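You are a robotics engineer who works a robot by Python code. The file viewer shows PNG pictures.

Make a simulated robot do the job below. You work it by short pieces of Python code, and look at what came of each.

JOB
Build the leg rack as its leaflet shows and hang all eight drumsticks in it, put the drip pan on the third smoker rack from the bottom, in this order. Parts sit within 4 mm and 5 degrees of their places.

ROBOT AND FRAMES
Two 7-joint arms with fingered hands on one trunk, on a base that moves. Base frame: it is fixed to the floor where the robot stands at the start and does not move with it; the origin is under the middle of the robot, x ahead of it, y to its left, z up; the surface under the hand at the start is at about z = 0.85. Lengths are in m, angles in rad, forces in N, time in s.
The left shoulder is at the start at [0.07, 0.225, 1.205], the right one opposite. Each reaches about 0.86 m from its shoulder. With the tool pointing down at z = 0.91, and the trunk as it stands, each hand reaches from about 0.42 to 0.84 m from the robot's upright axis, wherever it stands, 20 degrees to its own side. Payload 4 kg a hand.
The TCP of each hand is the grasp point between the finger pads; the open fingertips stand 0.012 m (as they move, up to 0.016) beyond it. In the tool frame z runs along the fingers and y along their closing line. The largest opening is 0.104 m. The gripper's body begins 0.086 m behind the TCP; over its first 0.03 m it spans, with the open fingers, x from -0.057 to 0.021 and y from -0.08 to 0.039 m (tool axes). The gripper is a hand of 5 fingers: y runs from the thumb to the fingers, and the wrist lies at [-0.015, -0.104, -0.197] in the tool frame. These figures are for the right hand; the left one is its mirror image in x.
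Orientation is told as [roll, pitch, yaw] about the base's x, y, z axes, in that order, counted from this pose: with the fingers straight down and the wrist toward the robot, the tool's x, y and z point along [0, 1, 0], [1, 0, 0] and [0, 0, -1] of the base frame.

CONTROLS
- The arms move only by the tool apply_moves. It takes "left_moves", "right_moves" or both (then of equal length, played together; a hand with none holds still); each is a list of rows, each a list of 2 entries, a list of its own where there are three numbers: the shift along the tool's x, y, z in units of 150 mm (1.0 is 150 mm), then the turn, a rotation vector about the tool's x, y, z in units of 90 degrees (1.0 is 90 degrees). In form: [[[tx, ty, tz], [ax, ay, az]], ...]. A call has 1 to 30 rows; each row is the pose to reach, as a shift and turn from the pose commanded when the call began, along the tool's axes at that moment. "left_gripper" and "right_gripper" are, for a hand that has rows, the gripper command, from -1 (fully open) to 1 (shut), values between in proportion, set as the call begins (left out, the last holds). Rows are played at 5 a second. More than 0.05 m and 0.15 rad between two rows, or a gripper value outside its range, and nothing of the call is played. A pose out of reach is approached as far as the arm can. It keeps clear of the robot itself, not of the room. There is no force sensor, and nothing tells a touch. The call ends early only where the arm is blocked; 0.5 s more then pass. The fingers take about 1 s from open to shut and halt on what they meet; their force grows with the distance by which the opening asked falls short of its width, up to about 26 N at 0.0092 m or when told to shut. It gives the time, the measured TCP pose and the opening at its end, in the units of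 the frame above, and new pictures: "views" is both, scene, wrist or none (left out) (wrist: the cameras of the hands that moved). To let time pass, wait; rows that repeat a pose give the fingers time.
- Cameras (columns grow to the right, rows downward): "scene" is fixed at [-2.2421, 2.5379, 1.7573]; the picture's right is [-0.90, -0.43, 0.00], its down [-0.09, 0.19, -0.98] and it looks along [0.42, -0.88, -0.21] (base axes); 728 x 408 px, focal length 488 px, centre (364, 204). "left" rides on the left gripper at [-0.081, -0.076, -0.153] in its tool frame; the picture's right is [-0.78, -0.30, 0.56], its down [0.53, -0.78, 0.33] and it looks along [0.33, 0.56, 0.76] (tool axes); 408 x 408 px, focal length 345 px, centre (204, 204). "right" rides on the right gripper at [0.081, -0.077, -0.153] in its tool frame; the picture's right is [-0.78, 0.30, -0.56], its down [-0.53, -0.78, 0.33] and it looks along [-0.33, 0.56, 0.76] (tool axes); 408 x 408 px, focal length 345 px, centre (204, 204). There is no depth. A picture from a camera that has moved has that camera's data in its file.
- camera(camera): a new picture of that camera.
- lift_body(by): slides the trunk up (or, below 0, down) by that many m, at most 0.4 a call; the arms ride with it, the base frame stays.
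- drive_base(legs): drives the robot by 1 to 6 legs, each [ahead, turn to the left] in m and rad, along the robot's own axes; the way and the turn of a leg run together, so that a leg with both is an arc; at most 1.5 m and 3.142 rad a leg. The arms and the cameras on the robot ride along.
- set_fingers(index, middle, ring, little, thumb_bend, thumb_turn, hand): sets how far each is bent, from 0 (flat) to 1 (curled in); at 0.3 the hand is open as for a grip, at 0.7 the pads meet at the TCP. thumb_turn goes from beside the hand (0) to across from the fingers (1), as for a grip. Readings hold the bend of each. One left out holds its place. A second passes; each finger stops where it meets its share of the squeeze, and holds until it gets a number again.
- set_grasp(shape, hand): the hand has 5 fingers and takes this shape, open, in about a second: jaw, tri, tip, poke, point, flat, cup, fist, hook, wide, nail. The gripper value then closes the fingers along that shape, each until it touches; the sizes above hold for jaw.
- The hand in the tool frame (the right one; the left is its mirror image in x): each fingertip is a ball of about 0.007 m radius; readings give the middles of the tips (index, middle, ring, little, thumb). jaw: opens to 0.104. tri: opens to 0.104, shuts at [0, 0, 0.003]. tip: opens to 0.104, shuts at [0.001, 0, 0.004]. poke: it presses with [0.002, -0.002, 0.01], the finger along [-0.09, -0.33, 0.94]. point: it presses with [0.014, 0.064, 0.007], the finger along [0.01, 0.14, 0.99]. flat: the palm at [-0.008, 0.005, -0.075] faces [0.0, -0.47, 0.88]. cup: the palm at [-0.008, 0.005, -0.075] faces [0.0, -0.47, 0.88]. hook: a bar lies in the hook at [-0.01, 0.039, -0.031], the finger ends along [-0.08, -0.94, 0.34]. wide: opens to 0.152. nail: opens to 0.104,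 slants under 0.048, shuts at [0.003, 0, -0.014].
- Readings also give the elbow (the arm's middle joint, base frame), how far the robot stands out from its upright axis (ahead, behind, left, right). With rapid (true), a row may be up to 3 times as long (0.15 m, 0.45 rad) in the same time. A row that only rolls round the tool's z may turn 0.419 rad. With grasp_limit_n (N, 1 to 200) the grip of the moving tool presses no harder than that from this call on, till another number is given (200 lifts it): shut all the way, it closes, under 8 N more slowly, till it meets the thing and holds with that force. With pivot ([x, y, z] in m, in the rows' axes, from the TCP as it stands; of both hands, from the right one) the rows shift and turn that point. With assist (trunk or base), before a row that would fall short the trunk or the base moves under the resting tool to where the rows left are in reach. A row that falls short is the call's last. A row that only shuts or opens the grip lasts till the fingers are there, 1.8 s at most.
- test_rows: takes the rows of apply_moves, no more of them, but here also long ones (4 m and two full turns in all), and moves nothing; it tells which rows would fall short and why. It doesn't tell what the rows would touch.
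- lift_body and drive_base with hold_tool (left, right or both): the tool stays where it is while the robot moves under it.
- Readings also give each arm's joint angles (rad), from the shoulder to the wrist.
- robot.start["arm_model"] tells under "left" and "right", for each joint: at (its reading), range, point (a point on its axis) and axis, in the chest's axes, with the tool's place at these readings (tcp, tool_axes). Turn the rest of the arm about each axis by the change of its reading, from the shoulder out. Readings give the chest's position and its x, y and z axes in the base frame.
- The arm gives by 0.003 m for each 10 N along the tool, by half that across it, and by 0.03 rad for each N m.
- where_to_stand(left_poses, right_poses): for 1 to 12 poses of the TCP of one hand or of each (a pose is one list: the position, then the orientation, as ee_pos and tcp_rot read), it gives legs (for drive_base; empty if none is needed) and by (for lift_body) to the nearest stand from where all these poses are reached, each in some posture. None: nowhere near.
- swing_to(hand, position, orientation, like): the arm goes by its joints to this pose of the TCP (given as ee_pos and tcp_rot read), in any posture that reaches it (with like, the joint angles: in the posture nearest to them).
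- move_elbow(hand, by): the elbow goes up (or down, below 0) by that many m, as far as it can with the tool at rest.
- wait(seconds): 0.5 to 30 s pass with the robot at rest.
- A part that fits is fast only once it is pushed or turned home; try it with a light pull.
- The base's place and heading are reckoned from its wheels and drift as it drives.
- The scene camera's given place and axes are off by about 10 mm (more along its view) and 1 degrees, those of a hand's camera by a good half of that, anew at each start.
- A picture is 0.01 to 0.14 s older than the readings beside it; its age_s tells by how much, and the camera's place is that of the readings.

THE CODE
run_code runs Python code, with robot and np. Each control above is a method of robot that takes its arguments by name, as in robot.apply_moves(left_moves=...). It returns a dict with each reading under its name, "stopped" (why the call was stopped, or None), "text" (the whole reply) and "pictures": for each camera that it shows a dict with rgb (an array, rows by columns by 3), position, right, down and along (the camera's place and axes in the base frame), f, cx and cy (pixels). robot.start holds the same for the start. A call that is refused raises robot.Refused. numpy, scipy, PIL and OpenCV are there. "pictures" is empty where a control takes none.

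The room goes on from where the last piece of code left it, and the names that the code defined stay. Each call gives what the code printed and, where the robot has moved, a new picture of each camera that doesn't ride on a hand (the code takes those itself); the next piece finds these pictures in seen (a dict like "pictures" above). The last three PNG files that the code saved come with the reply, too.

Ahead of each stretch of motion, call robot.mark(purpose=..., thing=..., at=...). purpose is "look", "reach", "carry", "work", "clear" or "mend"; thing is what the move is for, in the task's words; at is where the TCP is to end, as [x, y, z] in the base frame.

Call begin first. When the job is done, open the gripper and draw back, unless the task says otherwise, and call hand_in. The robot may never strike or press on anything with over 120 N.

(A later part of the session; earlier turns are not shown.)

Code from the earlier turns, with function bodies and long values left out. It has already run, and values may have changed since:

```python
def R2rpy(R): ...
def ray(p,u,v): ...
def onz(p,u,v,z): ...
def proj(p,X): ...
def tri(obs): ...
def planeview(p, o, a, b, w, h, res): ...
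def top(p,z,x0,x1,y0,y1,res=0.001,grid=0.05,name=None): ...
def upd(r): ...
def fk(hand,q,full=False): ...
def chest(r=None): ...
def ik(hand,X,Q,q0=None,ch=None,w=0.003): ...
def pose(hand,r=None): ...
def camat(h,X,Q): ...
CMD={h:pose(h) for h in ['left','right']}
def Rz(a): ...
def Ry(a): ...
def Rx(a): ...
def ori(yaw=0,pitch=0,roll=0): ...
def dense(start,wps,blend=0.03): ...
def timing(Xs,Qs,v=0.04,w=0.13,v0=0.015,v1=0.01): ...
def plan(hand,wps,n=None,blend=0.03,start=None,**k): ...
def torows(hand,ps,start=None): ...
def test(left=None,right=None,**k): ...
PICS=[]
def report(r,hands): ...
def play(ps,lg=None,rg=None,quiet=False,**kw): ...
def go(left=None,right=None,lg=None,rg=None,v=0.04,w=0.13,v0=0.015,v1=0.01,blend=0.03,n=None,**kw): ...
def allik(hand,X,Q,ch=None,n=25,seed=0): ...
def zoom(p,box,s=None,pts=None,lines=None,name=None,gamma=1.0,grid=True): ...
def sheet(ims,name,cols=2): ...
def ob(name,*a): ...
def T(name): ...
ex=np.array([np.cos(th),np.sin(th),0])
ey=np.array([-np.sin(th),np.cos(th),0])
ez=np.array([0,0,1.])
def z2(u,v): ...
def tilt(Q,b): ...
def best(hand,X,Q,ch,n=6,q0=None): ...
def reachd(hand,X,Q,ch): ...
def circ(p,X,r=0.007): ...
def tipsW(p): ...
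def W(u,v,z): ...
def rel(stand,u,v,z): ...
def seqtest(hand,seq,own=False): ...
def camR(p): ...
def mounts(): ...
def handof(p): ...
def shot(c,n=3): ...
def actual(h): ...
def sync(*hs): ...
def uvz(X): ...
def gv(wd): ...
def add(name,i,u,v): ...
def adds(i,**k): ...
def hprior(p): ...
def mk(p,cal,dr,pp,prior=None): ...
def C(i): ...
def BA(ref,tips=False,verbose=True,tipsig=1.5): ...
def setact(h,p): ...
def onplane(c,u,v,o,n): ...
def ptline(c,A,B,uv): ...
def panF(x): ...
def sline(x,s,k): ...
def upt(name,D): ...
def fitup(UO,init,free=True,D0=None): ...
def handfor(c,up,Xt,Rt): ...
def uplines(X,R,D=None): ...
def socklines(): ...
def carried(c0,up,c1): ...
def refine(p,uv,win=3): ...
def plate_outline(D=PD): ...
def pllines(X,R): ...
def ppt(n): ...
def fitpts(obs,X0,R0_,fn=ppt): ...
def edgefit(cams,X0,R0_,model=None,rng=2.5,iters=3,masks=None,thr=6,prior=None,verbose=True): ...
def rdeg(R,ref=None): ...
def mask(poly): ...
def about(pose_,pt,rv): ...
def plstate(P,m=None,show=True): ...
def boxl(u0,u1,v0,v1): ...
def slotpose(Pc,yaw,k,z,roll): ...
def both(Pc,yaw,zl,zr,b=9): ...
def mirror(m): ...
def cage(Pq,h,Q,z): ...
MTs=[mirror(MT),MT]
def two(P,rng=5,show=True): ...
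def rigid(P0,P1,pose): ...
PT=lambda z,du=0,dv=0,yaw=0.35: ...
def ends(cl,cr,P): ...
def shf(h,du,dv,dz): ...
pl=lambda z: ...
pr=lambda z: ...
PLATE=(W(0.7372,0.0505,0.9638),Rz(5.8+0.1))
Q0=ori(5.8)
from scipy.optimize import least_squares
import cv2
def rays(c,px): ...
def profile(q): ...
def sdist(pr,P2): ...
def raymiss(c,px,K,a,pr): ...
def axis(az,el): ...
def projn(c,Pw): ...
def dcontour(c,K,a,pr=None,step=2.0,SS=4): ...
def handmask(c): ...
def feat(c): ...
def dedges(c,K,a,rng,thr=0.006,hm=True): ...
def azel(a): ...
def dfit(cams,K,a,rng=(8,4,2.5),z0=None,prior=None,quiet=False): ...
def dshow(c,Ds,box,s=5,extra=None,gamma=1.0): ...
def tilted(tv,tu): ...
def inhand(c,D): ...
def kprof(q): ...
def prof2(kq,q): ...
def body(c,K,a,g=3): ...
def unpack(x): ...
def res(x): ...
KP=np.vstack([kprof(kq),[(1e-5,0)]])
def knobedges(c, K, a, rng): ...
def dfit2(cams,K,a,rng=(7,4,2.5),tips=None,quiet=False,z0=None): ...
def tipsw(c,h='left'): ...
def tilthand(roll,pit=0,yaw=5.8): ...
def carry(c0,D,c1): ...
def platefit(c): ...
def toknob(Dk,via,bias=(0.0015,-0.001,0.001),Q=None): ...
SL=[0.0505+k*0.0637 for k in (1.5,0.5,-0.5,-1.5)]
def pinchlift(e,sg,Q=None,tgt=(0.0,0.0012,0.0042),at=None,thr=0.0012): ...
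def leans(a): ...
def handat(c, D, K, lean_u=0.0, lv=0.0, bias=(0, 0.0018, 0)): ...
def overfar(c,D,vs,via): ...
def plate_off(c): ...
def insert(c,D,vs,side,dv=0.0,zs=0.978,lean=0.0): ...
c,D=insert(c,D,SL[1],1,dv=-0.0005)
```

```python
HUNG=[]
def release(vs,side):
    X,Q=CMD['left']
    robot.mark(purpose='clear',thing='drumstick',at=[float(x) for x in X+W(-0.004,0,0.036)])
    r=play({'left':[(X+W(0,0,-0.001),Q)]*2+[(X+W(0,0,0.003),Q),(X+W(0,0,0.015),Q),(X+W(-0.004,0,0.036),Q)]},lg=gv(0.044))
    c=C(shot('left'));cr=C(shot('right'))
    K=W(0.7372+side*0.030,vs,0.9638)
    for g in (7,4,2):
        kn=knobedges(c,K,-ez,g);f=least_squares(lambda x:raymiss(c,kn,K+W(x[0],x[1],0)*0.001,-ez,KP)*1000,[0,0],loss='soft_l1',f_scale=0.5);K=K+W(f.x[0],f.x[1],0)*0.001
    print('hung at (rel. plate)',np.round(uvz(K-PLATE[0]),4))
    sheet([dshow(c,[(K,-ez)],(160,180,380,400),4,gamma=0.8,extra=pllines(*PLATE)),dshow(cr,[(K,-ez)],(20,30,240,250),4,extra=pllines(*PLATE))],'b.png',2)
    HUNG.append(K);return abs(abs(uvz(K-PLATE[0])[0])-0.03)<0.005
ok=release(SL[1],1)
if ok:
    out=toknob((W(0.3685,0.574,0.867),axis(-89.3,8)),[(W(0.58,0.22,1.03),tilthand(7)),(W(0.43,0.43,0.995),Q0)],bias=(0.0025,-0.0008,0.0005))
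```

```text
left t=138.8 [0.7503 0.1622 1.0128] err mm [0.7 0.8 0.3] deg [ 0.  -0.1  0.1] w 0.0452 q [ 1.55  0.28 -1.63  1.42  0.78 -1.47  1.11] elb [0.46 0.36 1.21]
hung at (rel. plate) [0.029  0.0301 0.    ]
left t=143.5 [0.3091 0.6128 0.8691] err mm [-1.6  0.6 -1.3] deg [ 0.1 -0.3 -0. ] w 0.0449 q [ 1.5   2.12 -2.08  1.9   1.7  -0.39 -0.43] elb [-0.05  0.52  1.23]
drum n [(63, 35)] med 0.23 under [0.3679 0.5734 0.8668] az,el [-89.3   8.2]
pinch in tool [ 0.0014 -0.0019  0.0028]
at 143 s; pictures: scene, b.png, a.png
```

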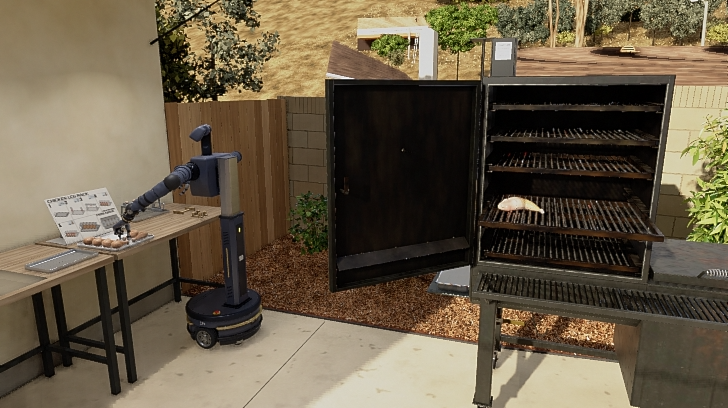

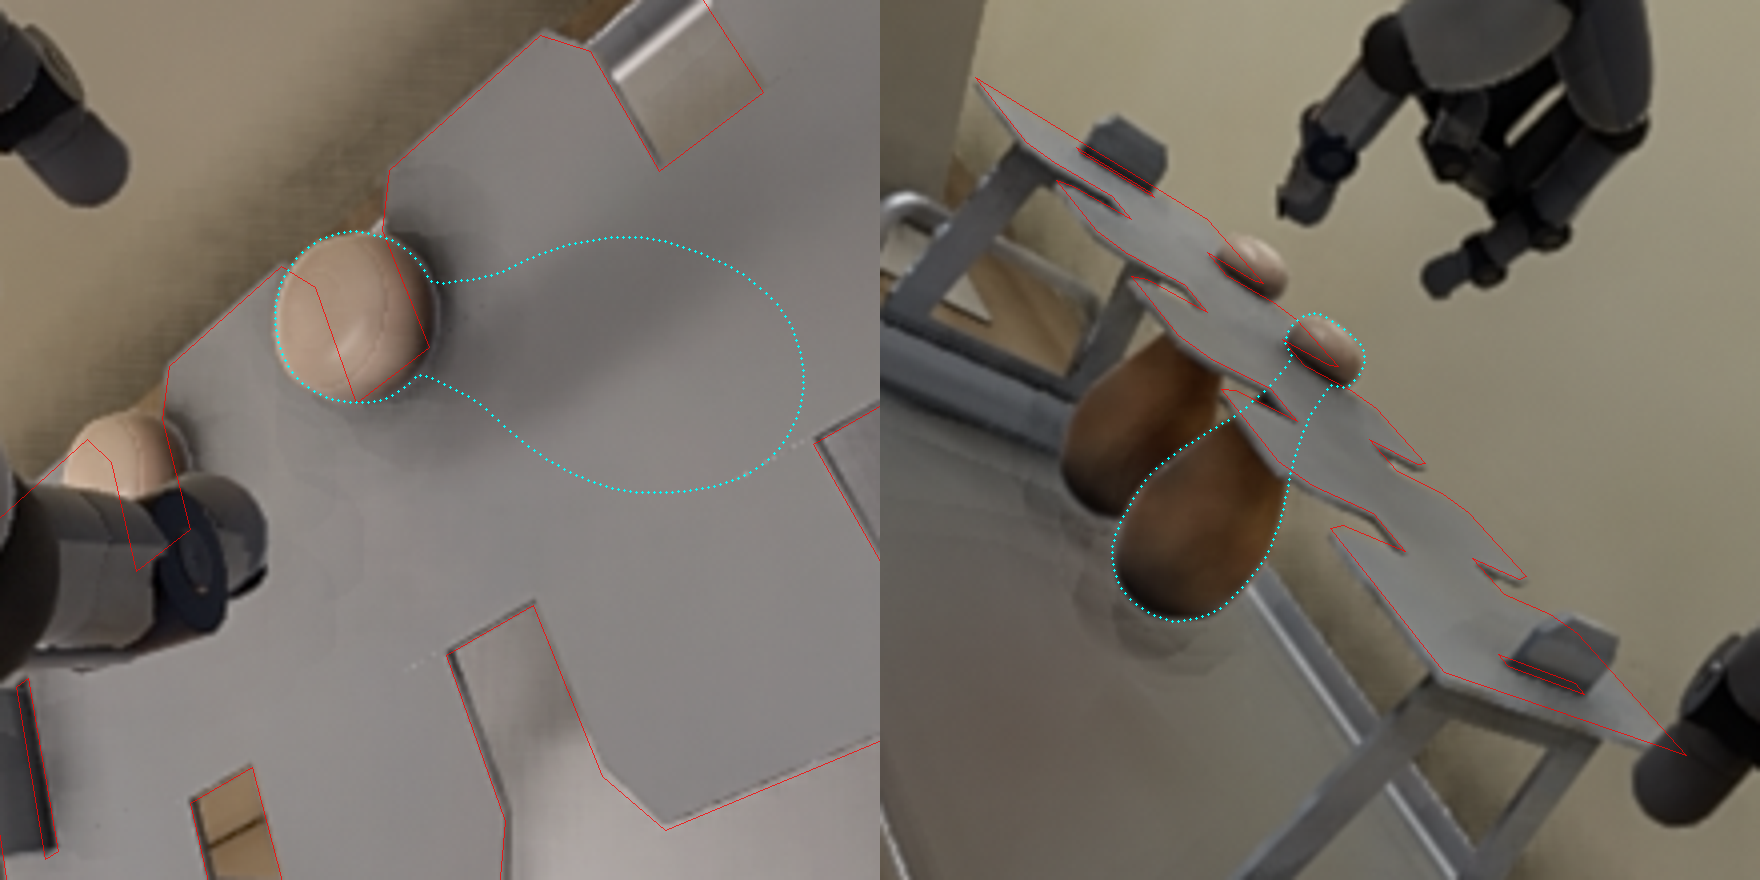

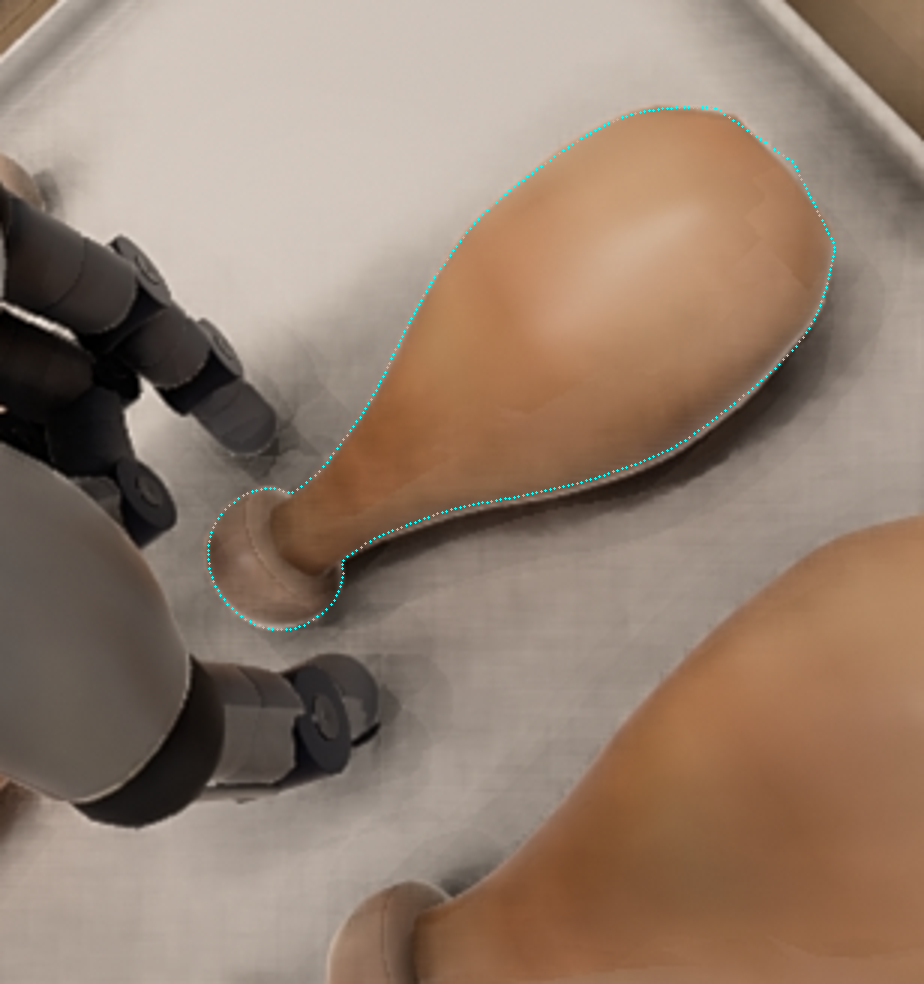

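```python
def good(c,D):
    o=uvz(D[0]-c['X']);l=leans(D[1]);return abs(o[2]+0.0055)<0.0035 and abs(o[1])<0.0085 and abs(l[1])<26 and abs(l[0])<8
c,D=pinchlift(out[2],-1,at=W(0.765,SL[2],0.976))
if c is not None and good(c,D):
    c,D=overfar(c,D,SL[2],[(W(0.47,0.36,1.05),tilthand(7))])
```

```text
left t=145.0 [0.3046 0.6124 0.8704] err mm [-2.9 -0.8 -1.4] deg [ 0.1 -0.3  0. ] w 0.0231 q [ 1.5   2.14 -2.08  1.9   1.72 -0.4  -0.45] elb [-0.05  0.52  1.23]
left t=147.4 [0.3094 0.5434 0.9951] err mm [-5.1 -0.2 -1.7] deg [ 0.1  0.1 -0. ] w 0.0221 q [ 1.35  2.33 -1.64  2.28  1.59 -0.66 -0.09] elb [-0.09  0.48  1.28]
drum n [(30, 42)] med 0.19 under [0.3639 0.5048 0.9886] az,el [-91.1 -75.3]
tips (s,rho) mm [(np.float64(-3.8), np.float64(18.6)), (np.float64(-4.3), np.float64(18.9))] lat -3.1 lean u,v [ -0.3 -14.7] under-TCP [ 0.0001 -0.004  -0.0067] low 0.8873
left hand would fall short: row 1, 2 (row 1: joint 4 at its end (1 is at the shoulder); short by 0.068 m and 0.052 rad; another posture of the arm reaches the last pose; with assist the robot looks for a place from which the rows are in reach)
at 147 s; pictures: scene, a.png
```

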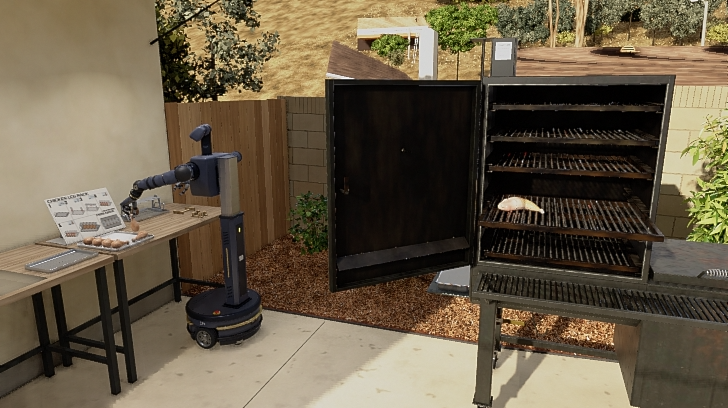

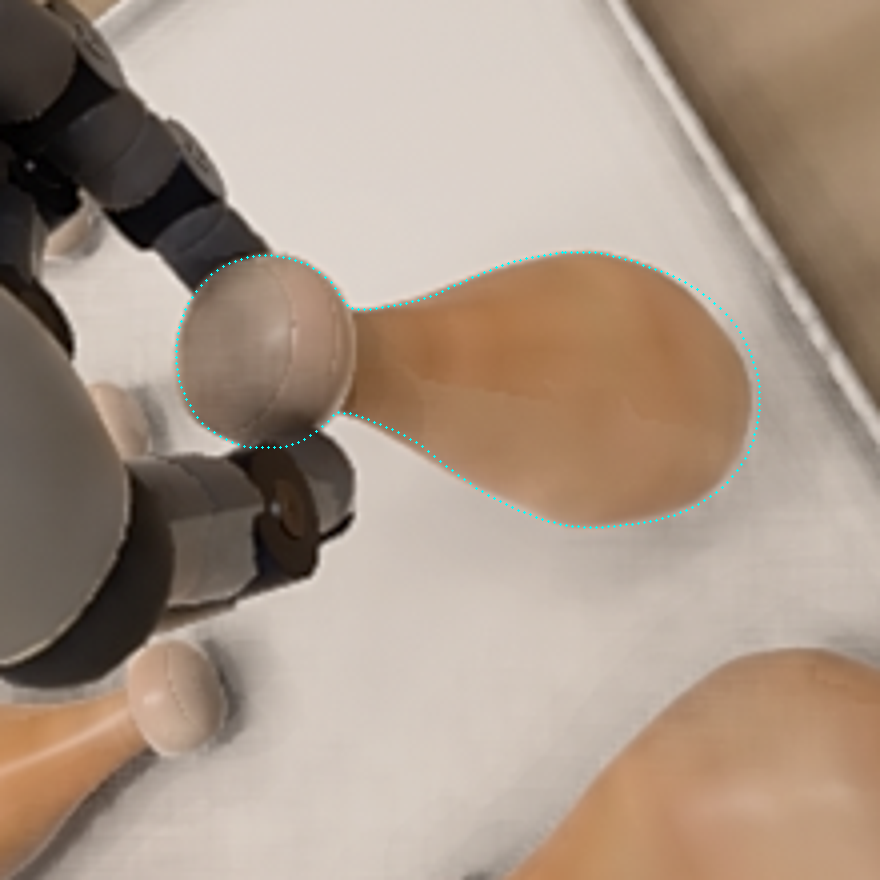

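```python
c=C(max(i for i,p in (PICS.items() if isinstance(PICS,dict) else enumerate(PICS)) if p.get('cam')=='left'))
D=dfit2([c],c['X']+W(0.0,-0.004,-0.0067),tilted(-14.7,-0.3),rng=(2,),tips=tipsw(c));inhand(c,D)
cH,DH=c,D
c,D=overfar(cH,DH,SL[2],[(W(0.49,0.44,1.02),tilthand(3)),(W(0.55,0.31,1.055),tilthand(8))])
```

```text
drum n [(36, 43)] med 0.33 under [0.3639 0.5048 0.9884] az,el [-93.5 -74.3]
tips (s,rho) mm [(np.float64(-4.3), np.float64(18.5)), (np.float64(-4.3), np.float64(18.9))] lat -2.9 lean u,v [ -1.  -15.7] under-TCP [ 0.0001 -0.0039 -0.0069] low 0.8874
left t=152.4 [0.8042 0.1038 1.0723] err mm [-1.2  3.1  0.6] deg [ 0.2 -0.   0.3] w 0.0221 q [ 1.53  0.   -1.36  0.97  0.7  -1.49  0.84] elb [0.48 0.27 1.22]
drum n [(28, 43), (25, 16)] med 0.47 under [0.8112 0.0167 1.0663] az,el [ 14.9 -86.5]
tips (s,rho) mm [(np.float64(-2.0), np.float64(19.2)), (np.float64(-2.7), np.float64(17.8))] lat -5.2 lean u,v [3.4 0.9] under-TCP [-0.0001 -0.0046 -0.0061] low 0.9622
at 152 s; pictures: scene, a.png
```

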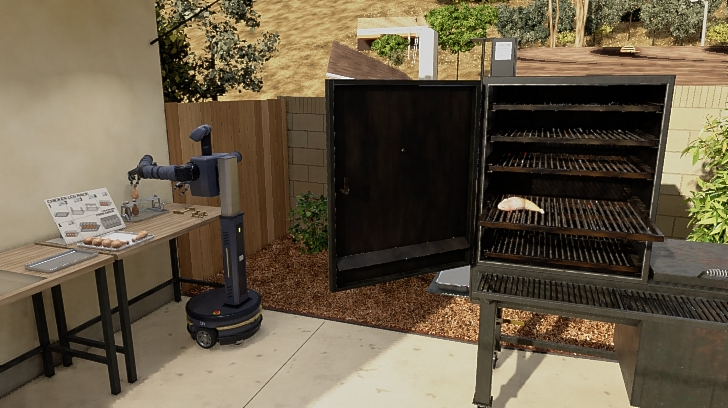

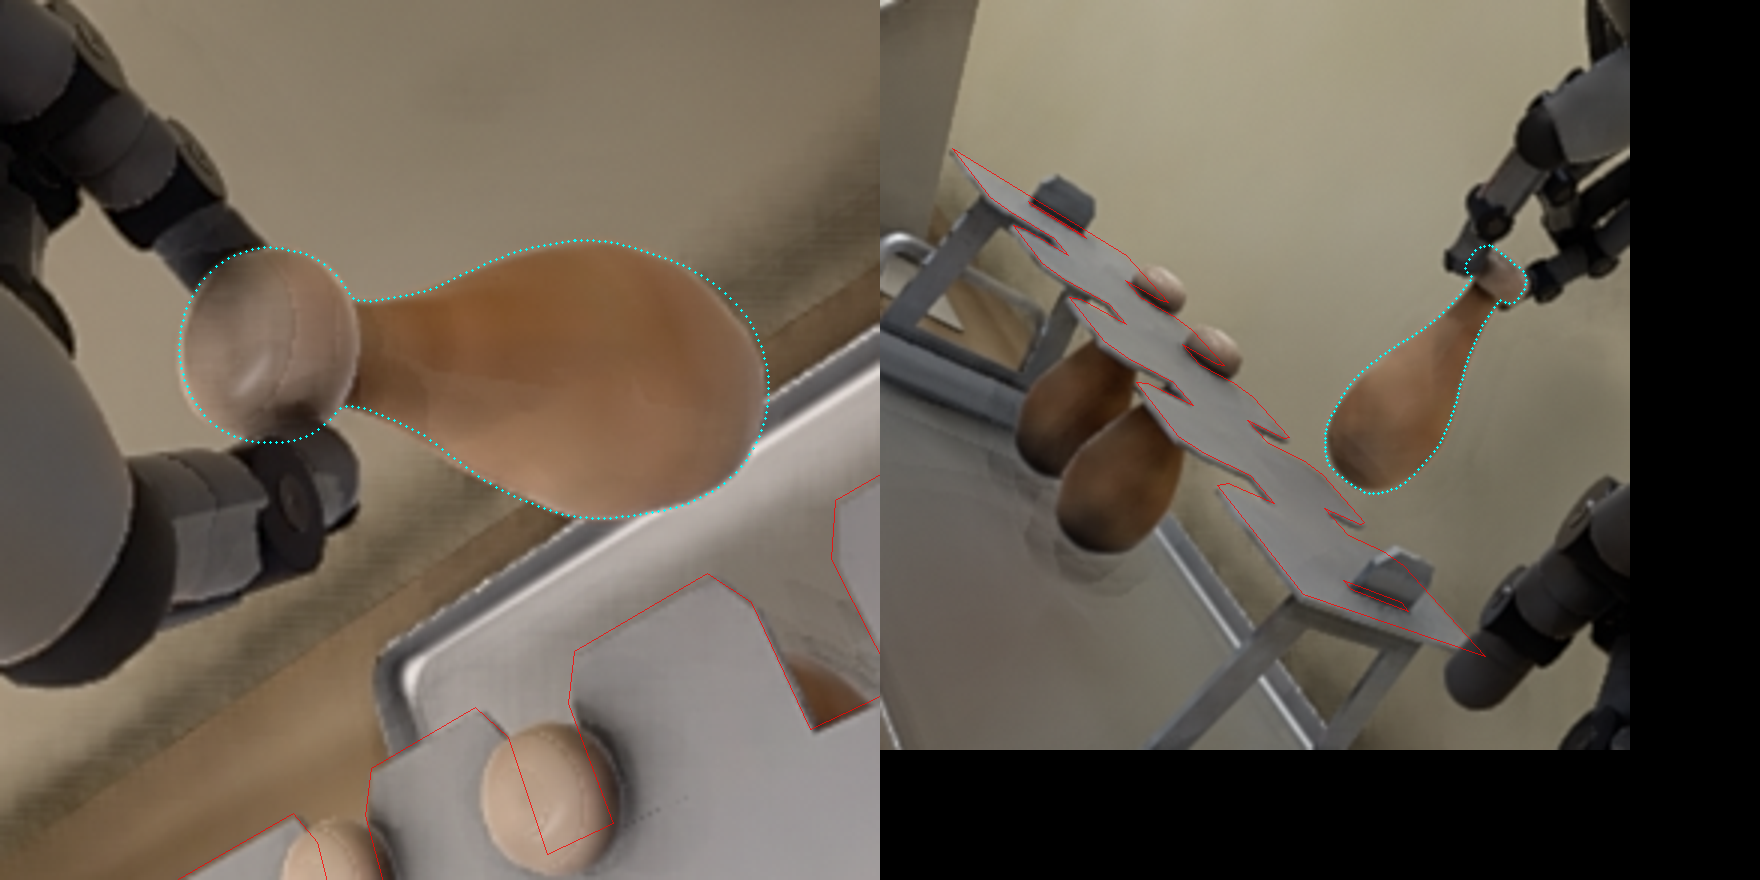

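```python
from scipy.spatial.transform import Rotation as Rot
def insert(c,D,vs,side,dv=0.0,zs=0.978,lean=0.5):
    X,Q=CMD['left']
    a1=tilted(0,side*lean);ax=np.cross(D[1],a1);R=Rot.from_rotvec(ax).as_matrix()
    Q1=R@Q;off=uvz(X-c['X']+R@(c['X']-D[0]))
    P_=lambda du,z,Qq=Q1:(W(0.7372+side*du+off[0],vs+off[1]+dv,z),Qq)
    wl=[P_(0.0745,zs+0.047,Q),P_(0.066,zs+0.014),P_(0.057,zs+0.001)]
    wl=[w for w in wl if w[0][2]<X[2]-0.003]
    ps=list(plan('left',wl,blend=0.008,v=0.02,v0=0.008,v1=0.009)) if wl else [P_(0.066,zs+0.001),P_(0.057,zs)]
    ps+=[P_(0.048,zs),P_(0.040,zs),P_(0.033,zs),P_(0.029,zs-0.0007),P_(0.0275,zs-0.0015)]
    r=play({'left':ps})
    c1=C(shot('left'));cr=C(shot('right'))
    D1=carry(c,D,c1);print('knob rel. plate',np.round(uvz(D1[0]-PLATE[0]),4),'slot',round(vs-0.0505,4),[uvz(t) for t in tipsw(c1)])
    sheet([dshow(c1,[D1],(130,170,350,390),4,gamma=0.8,extra=pllines(*PLATE)),dshow(cr,[D1],(20,30,240,250),4,extra=pllines(*PLATE))],'a.png',2)
    return c1,D1
c,D=insert(c,D,SL[2],1,dv=0.0)
```

```text
left t=155.1 [0.759  0.0989 0.9766] err mm [-0.3  0.9  0.1] deg [0.2 0.1 0.3] w 0.0225 q [ 1.42  0.1  -1.51  1.19  0.73 -1.46  1.04] elb [0.47 0.29 1.18]
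knob rel. plate [ 0.0283 -0.0343  0.0068] slot -0.0319 [array([0.7836, 0.0223, 0.9727]), array([0.7482, 0.0205, 0.9732])]
at 155 s; pictures: scene, a.png
```

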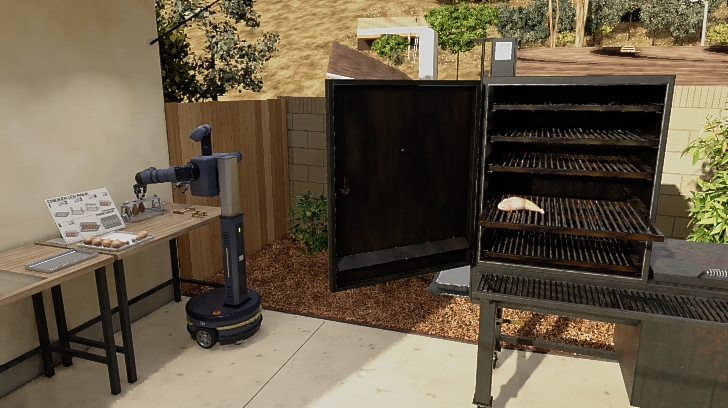

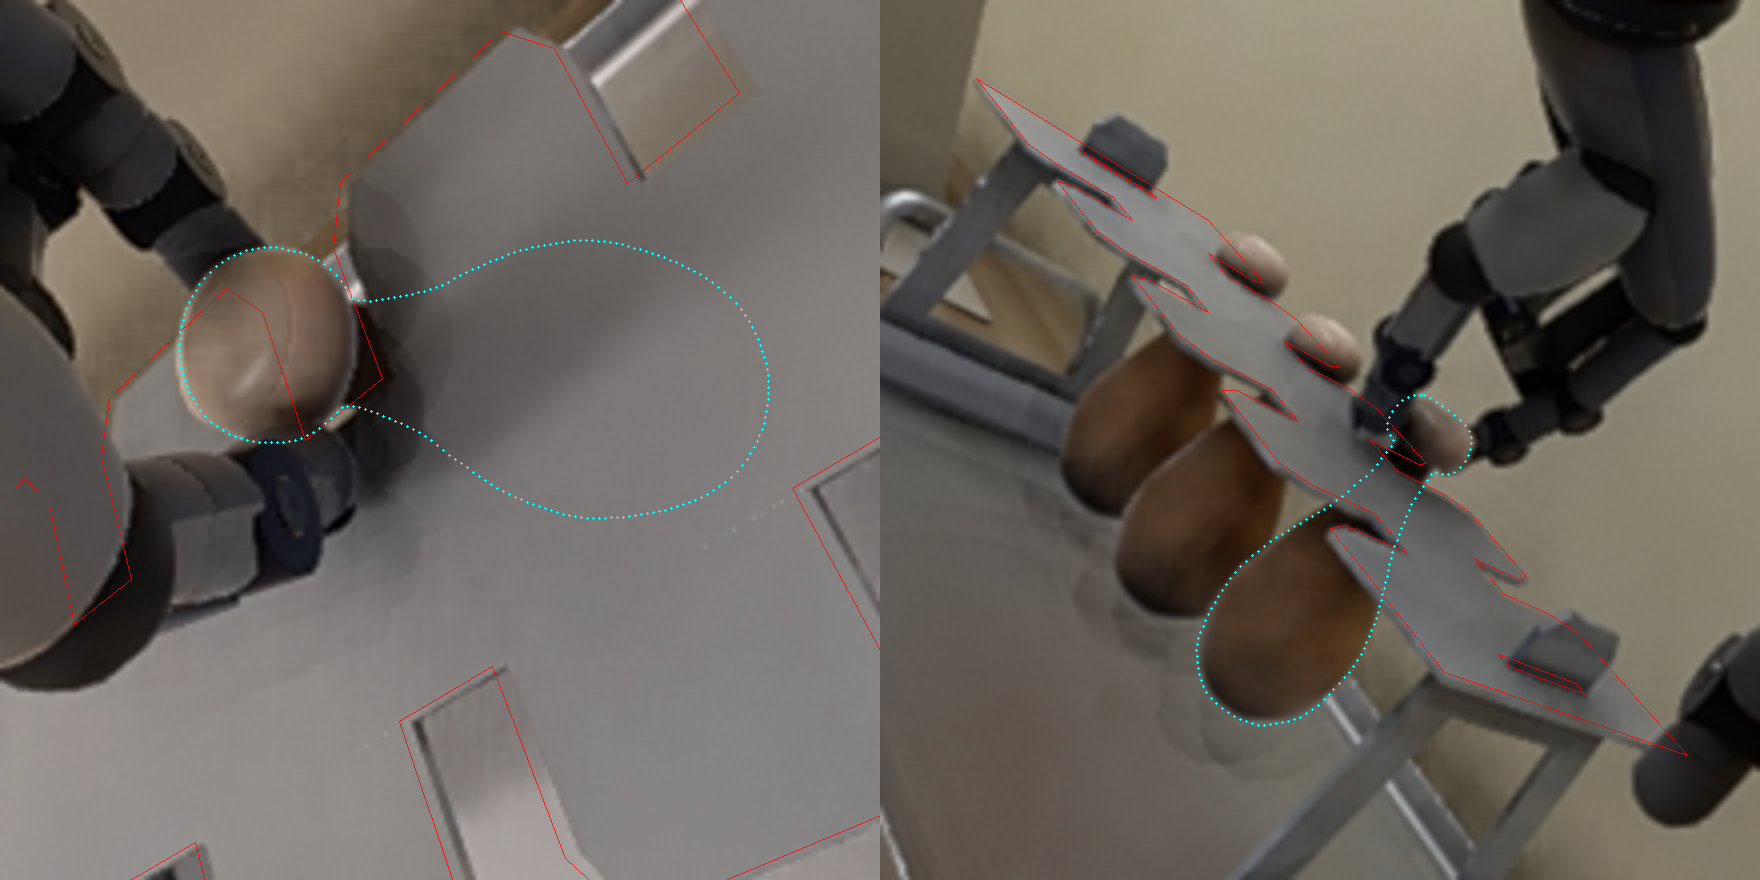

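```python
D4=(W(0.2962,0.5722,0.867),axis(-89.3,8))
via=[(W(0.58,0.21,1.03),tilthand(7)),(W(0.46,0.42,0.995),Q0),(W(0.35,0.53,0.965),Q0)]
G=D4[0]-0.0045*D4[1]+W(0,0,0.0035)
ARC=((0.001,0.012,0),(0.004,0.035,0),(0.018,0.068,0.002),(0.036,0.092,0.008),(0.05,0.108,0.02),(0.058,0.122,0.04))
print(test(left=[(CMD['left'][0]+W(0,0,0.036),CMD['left'][1])]+via+[(G+W(0,-0.012,0.075),Q0),(G,Q0)]+[(G+W(u,-a,b),Q0) for a,b,u in ARC]+[(W(0.49,0.45,1.02),tilthand(3)),(W(0.55,0.31,1.055),tilthand(8)),(W(0.58,0.21,1.09),tilthand(15)),(W(0.70,0.01,1.105),tilthand(15)),(W(0.813,-0.042,1.097),tilthand(15,-3))]))
ok=release(SL[2],1)
```

```text
every row is in reach
left t=156.5 [0.7523 0.1015 1.0115] err mm [-3.   3.9 -1. ] deg [ 0.2 -0.   0.3] w 0.0447 q [ 1.46  0.11 -1.48  1.23  0.76 -1.52  1.02] elb [0.47 0.3  1.19]
hung at (rel. plate) [ 0.028  -0.0327  0.    ]
at 156 s; pictures: scene, b.png
```

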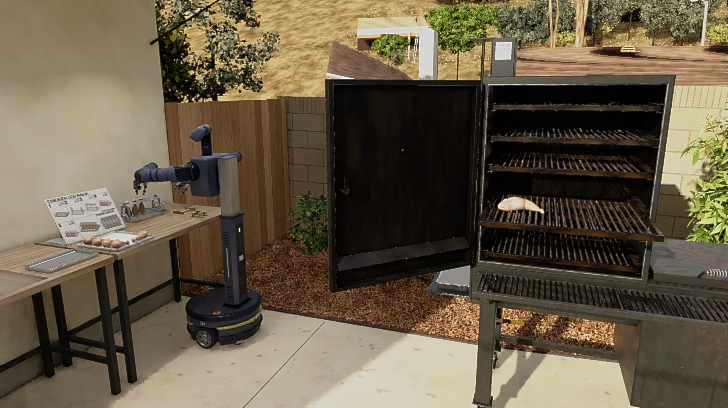

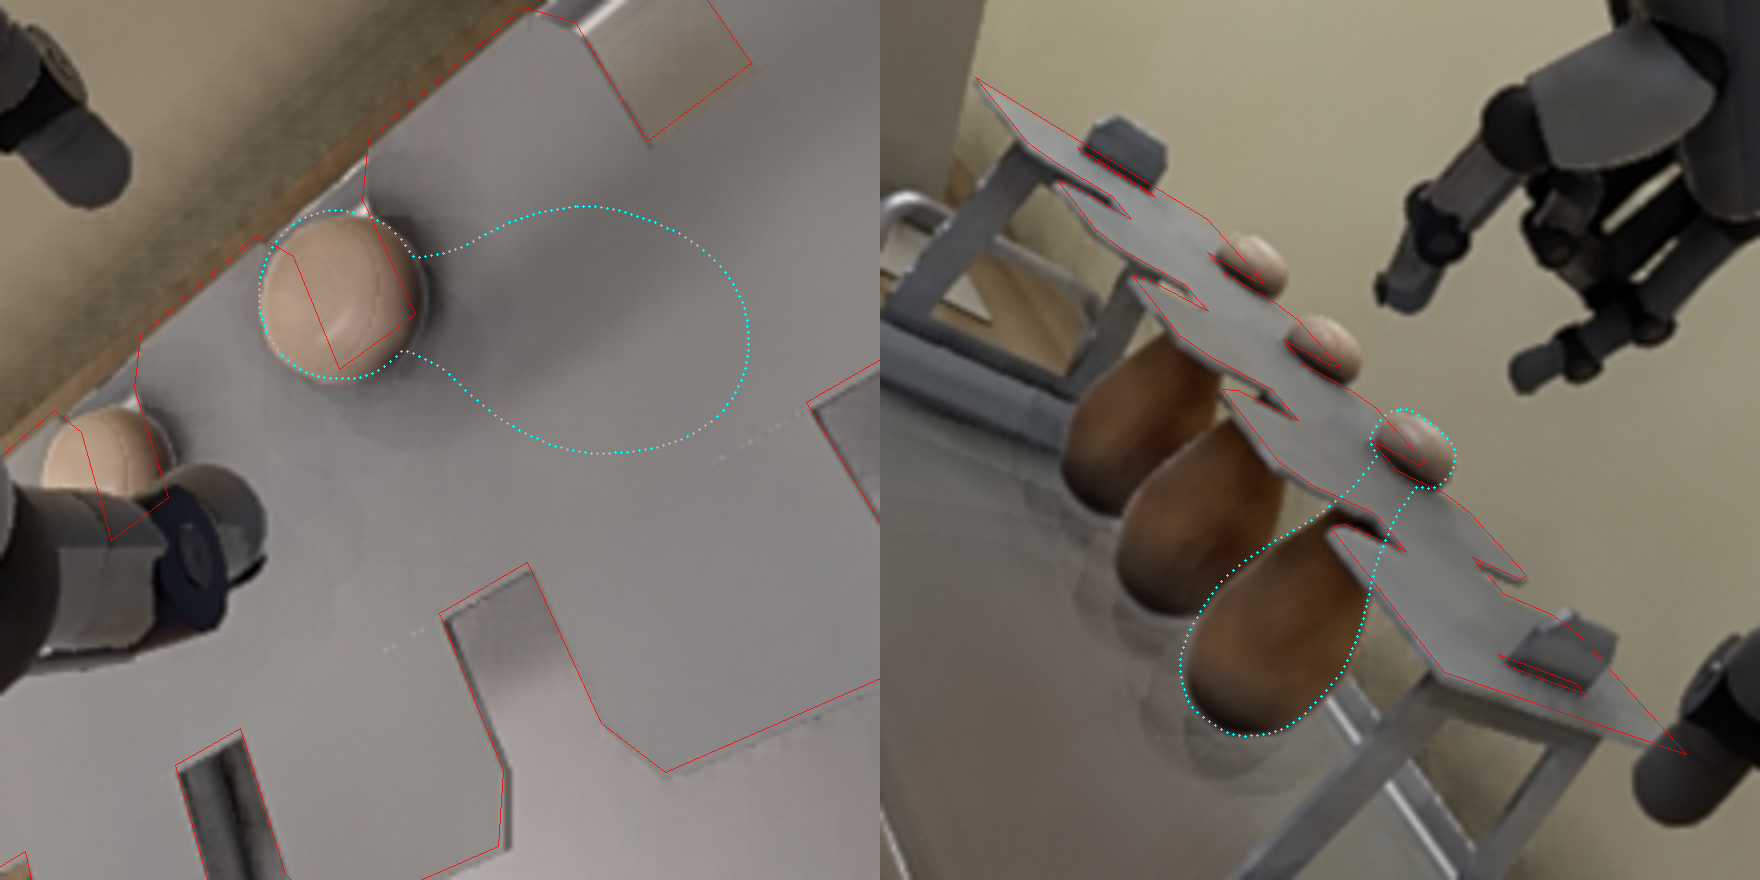

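```python
out=toknob(D4,via,bias=(0.002,-0.0005,0.0012))
```

```text
left t=161.6 [0.2339 0.6036 0.8703] err mm [-4.5  0.3 -0.8] deg [-0.1 -0.   0.3] w 0.0446 q [ 1.47  2.33 -2.09  1.95  1.92 -0.43 -0.76] elb [-0.09  0.48  1.24]
drum n [(61, 36)] med 0.23 under [0.296  0.5724 0.867 ] az,el [-89.    8.1]
pinch in tool [0.0008 0.0007 0.0039]
at 162 s; pictures: scene, a.png
```

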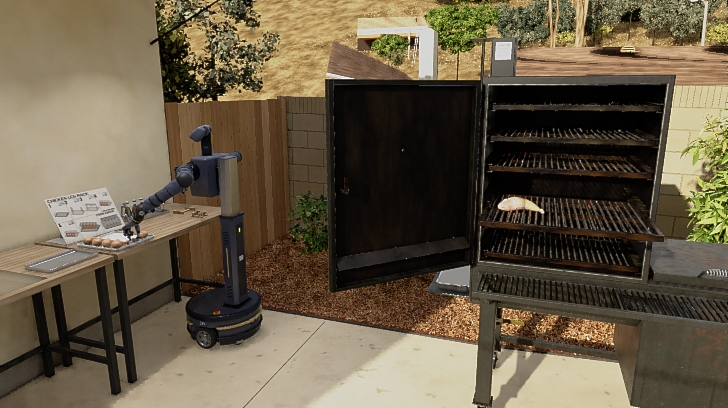

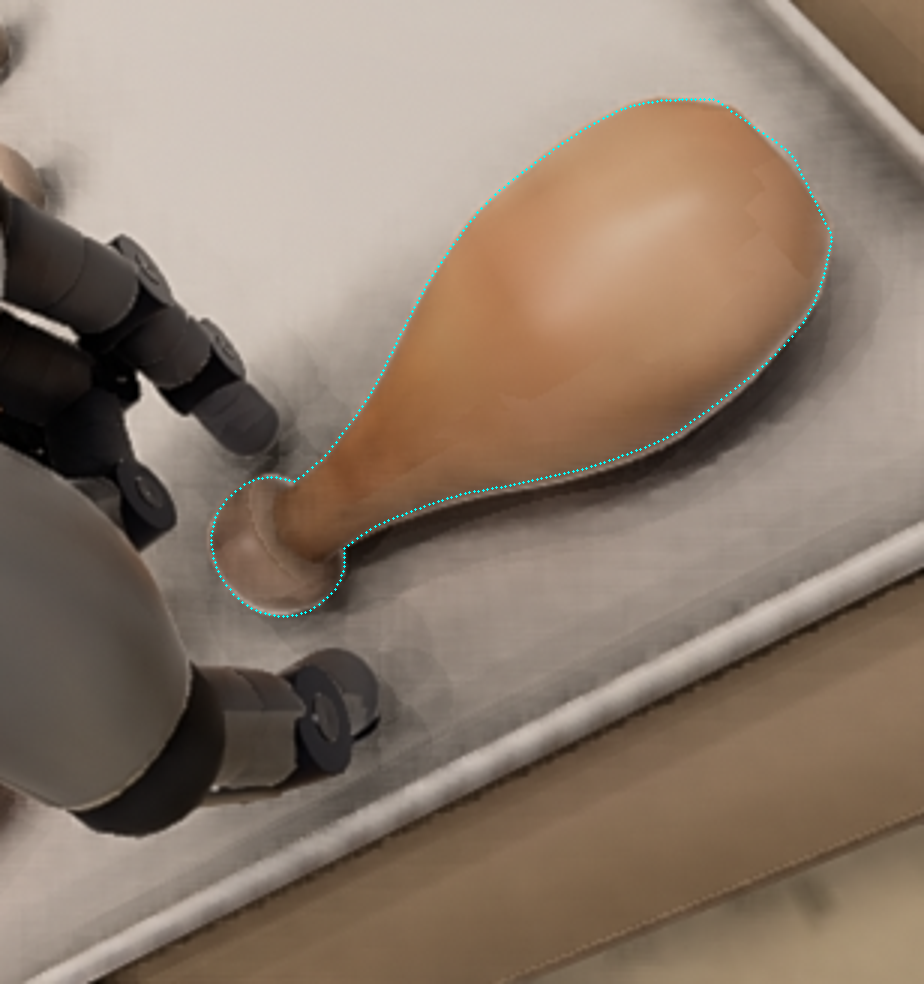

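```python
def pinchlift(e,sg,arcpts,tgt=(0.0,0.0012,0.0042),at=None,thr=0.0012,lean0=14):
    X0,Q=CMD['left'];X0=X0.copy();d=e-np.array(tgt)
    if abs(d[0])>thr or abs(d[2])>0.002 or abs(d[1])>0.003:
        X0=X0+Q@d;r=play({'left':[(X0,Q)]*5},lg=1,grasp_limit_n=8)
    else: r=play({'left':[(X0,Q)]},lg=1,grasp_limit_n=8)
    if not 0.018<r['left_gripper_width']<0.028: print('width off');return None,None
    robot.mark(purpose='carry',thing='drumstick',at=[float(x) for x in at])
    r=go(left=[(X0+W(u,sg*a,b),Q) for a,b,u in arcpts],v=0.019,v0=0.005,v1=0.01,blend=0.01)
    c=C(shot('left'))
    D=dfit2([c],c['X']+W(0.001,sg*0.005,-0.005),tilted(sg*lean0,-2),rng=(10,6,3,2),tips=tipsw(c));inhand(c,D)
    sheet([dshow(c,[D],(130,170,350,390),4,gamma=0.8)],'b.png',1)
    return c,D
cH,DH=pinchlift(out[2],-1,ARC,at=W(0.765,SL[3],0.976))
if cH is not None and good(cH,DH):
    c,D=overfar(cH,DH,SL[3],[(W(0.49,0.45,1.02),tilthand(3)),(W(0.55,0.31,1.055),tilthand(8))])
```

```text
left t=163.1 [0.2346 0.6043 0.8703] err mm [-3.8  1.  -0.8] deg [-0.1 -0.   0.3] w 0.0256 q [ 1.47  2.33 -2.09  1.96  1.92 -0.42 -0.76] elb [-0.09  0.48  1.24]
left t=165.3 [0.2805 0.5498 0.9908] err mm [-3.6  0.1 -2.3] deg [-0.1  0.1  0.3] w 0.0234 q [ 1.15  2.41 -1.6   2.27  1.81 -0.5  -0.3 ] elb [-0.09  0.46  1.32]
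drum n [(40, 39)] med 0.33 under [0.3359 0.5184 0.9837] az,el [-94.3 -68.9]
tips (s,rho) mm [(np.float64(-3.5), np.float64(17.1)), (np.float64(-2.5), np.float64(17.9))] lat 3.2 lean u,v [ -1.7 -21. ] under-TCP [ 0.0001  0.001  -0.0077] low 0.8845
left t=171.0 [0.8126 0.0339 1.0703] err mm [ 0.2  2.2 -0.5] deg [ 0.3 -0.1  0.1] w 0.0222 q [ 1.63 -0.3  -1.61  0.57  0.89 -1.39  0.83] elb [0.47 0.17 1.24]
drum n [(33, 39), (24, 16)] med 0.52 under [ 0.8125 -0.0473  1.0643] az,el [-17.4 -86. ]
tips (s,rho) mm [(np.float64(-2.6), np.float64(18.0)), (np.float64(-2.2), np.float64(17.3))] lat 1.3 lean u,v [ 3.8 -1.2] under-TCP [-0.0005  0.0018 -0.0059] low 0.9603
at 171 s; pictures: scene, b.png, a.png
```

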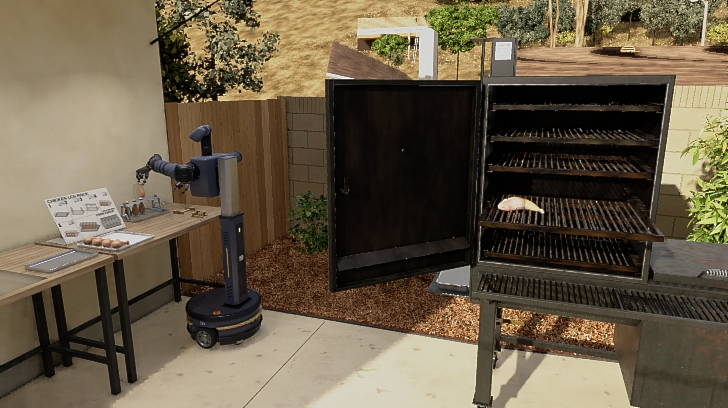

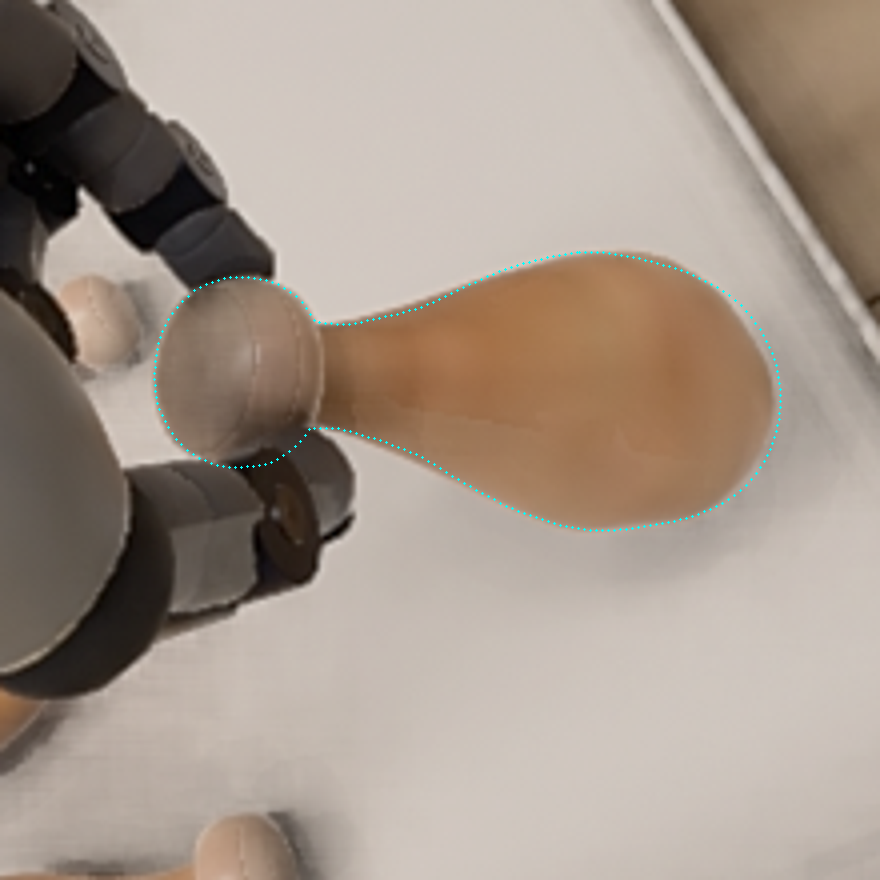

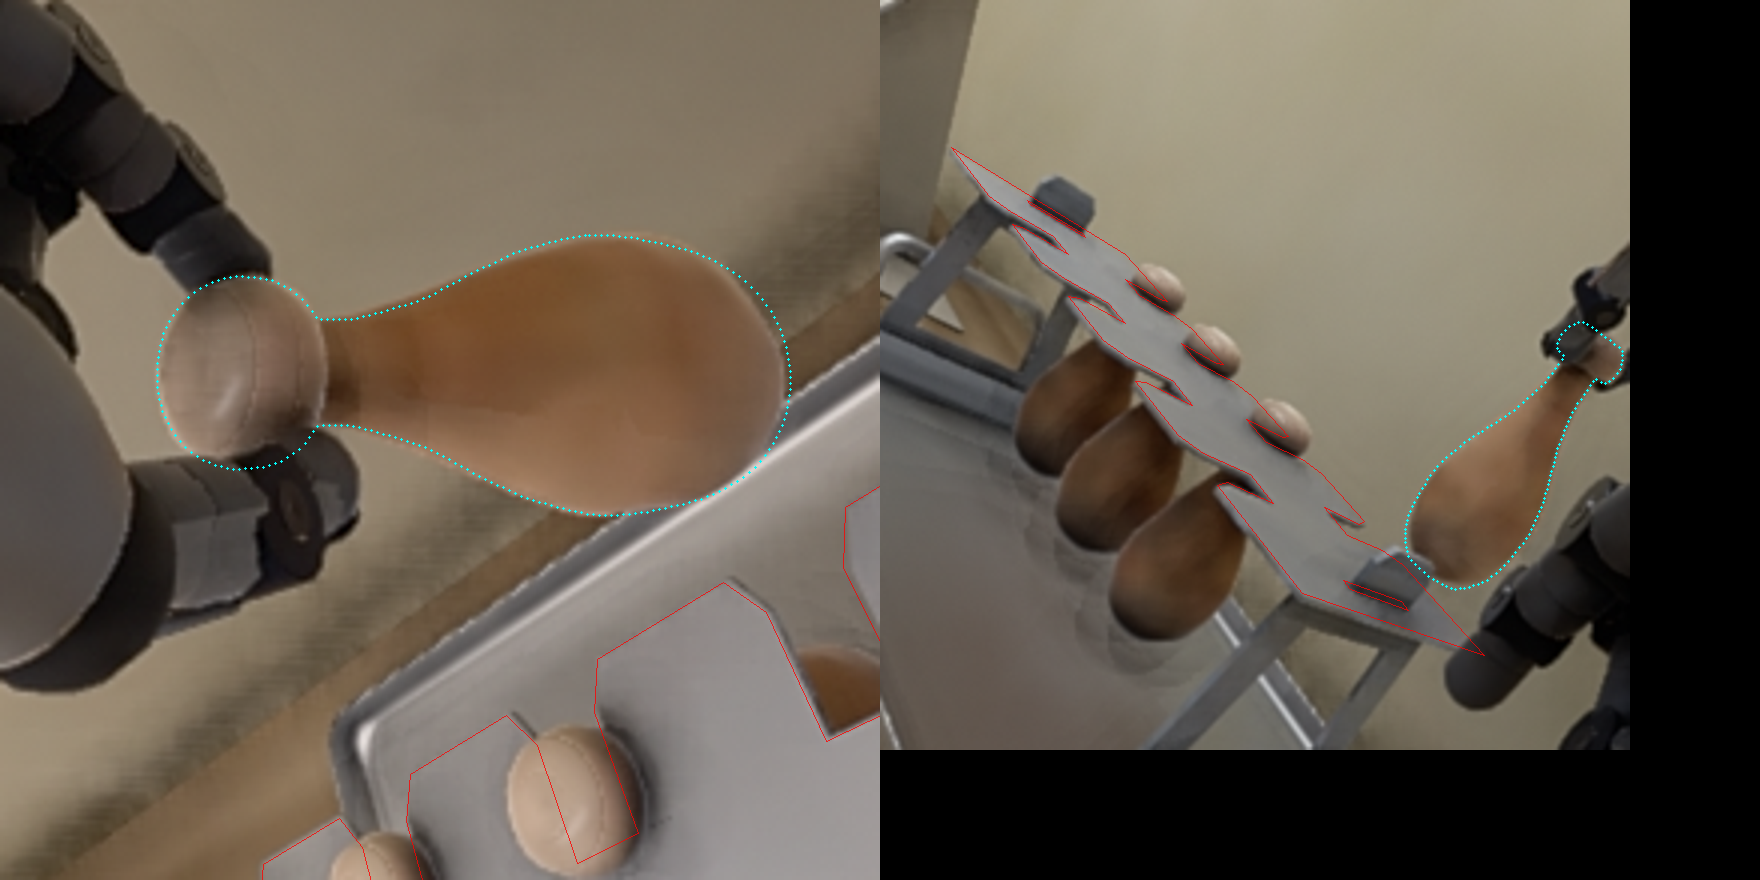

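```python
c,D=insert(c,D,SL[3],1,dv=-0.001)
```

```text
left t=173.4 [0.7647 0.0313 0.9755] err mm [-0.4  3.2 -1. ] deg [ 0.1 -0.2  0.2] w 0.0216 q [ 1.48 -0.2  -1.65  0.85  0.79 -1.46  1.01] elb [0.47 0.2  1.2 ]
knob rel. plate [ 0.0272 -0.0967  0.0067] slot -0.0956 [array([ 0.7832, -0.0475,  0.9728]), array([ 0.7471, -0.0467,  0.9734])]
at 173 s; pictures: scene, a.png
```

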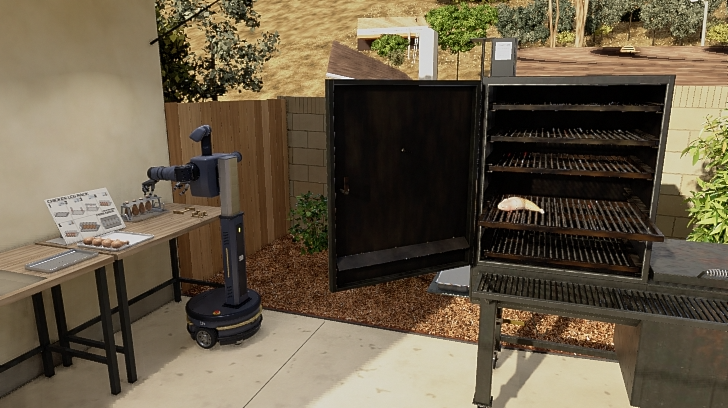

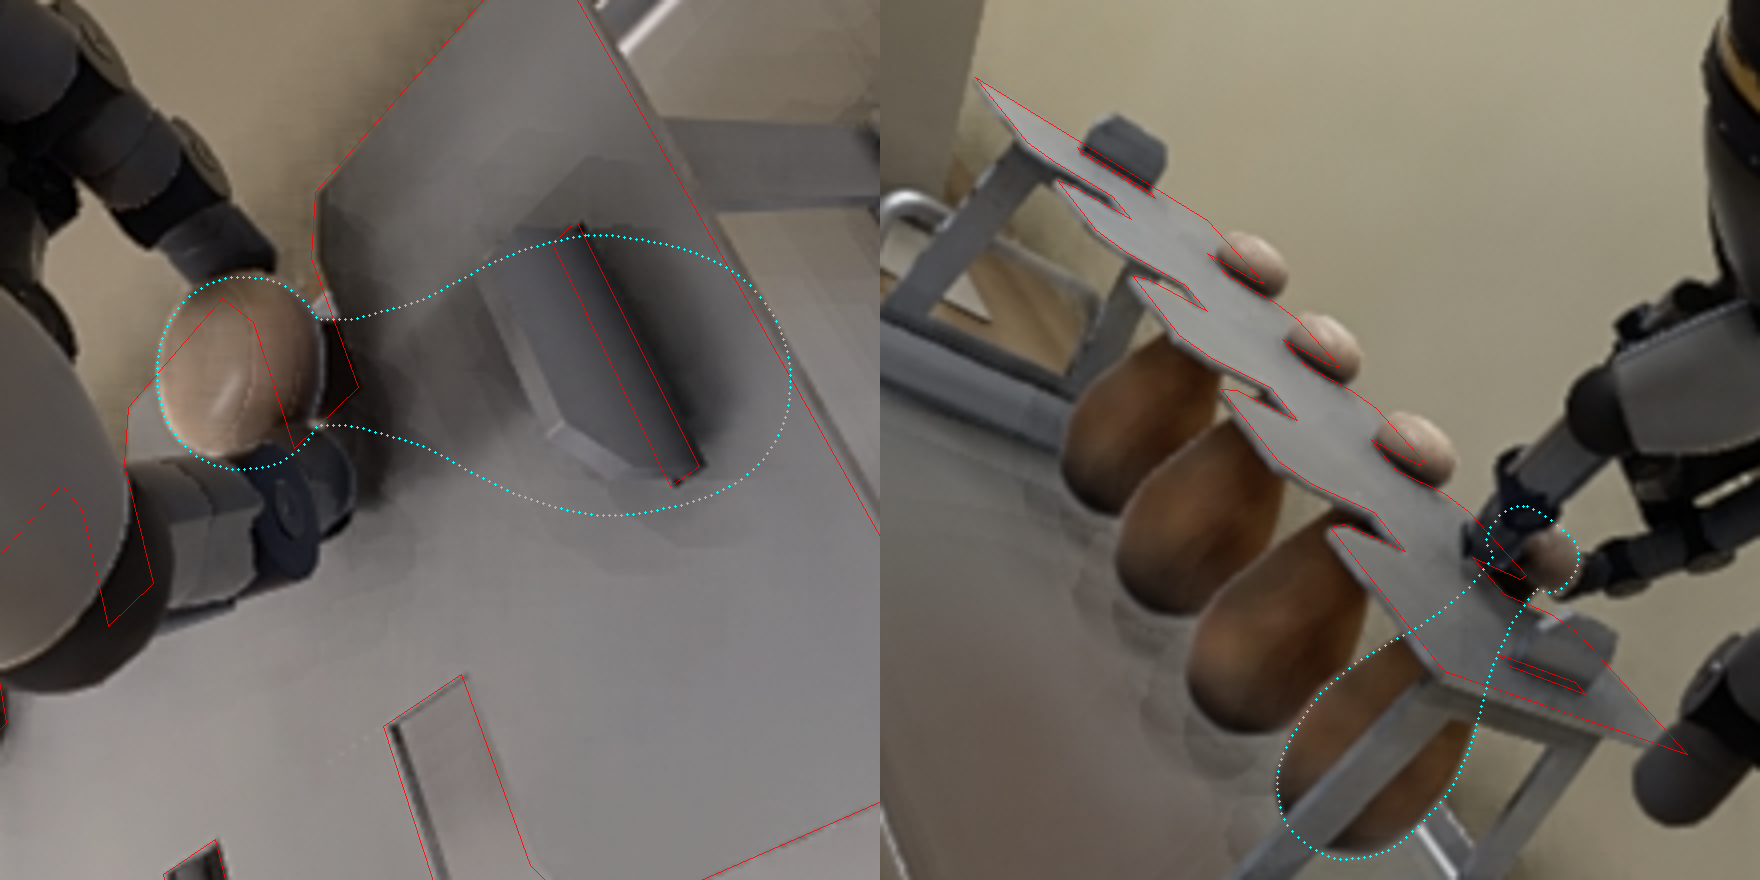

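```python
crr=C(max(i for i,p in (PICS.items() if isinstance(PICS,dict) else enumerate(PICS)) if p.get('cam')=='right'))
ln=[np.array([c['X']+c['Q']@[0,y,z] for y in (-0.05,0.07)]) for z in (0.01,0,-0.01,-0.02,-0.03)]+[np.array([c['X']+c['Q']@[0,y,z] for z in (0.015,-0.04)]) for y in (-0.03,-0.02,0,0.02,0.03,0.04,0.05)]
zoom(crr,(150,115,255,200),14,lines=ln,gamma=0.55,grid=False,name='a.png')
ok=release(SL[3],1)
```

```text
left t=175.7 [0.7598 0.0298 1.0128] err mm [-1.3  2.1  0.3] deg [ 0.  -0.2  0.2] w 0.043 q [ 1.53 -0.18 -1.6   0.91  0.81 -1.52  0.99] elb [0.48 0.21 1.21]
hung at (rel. plate) [ 0.0266 -0.0969  0.    ]
at 176 s; pictures: scene, a.png, b.png
```

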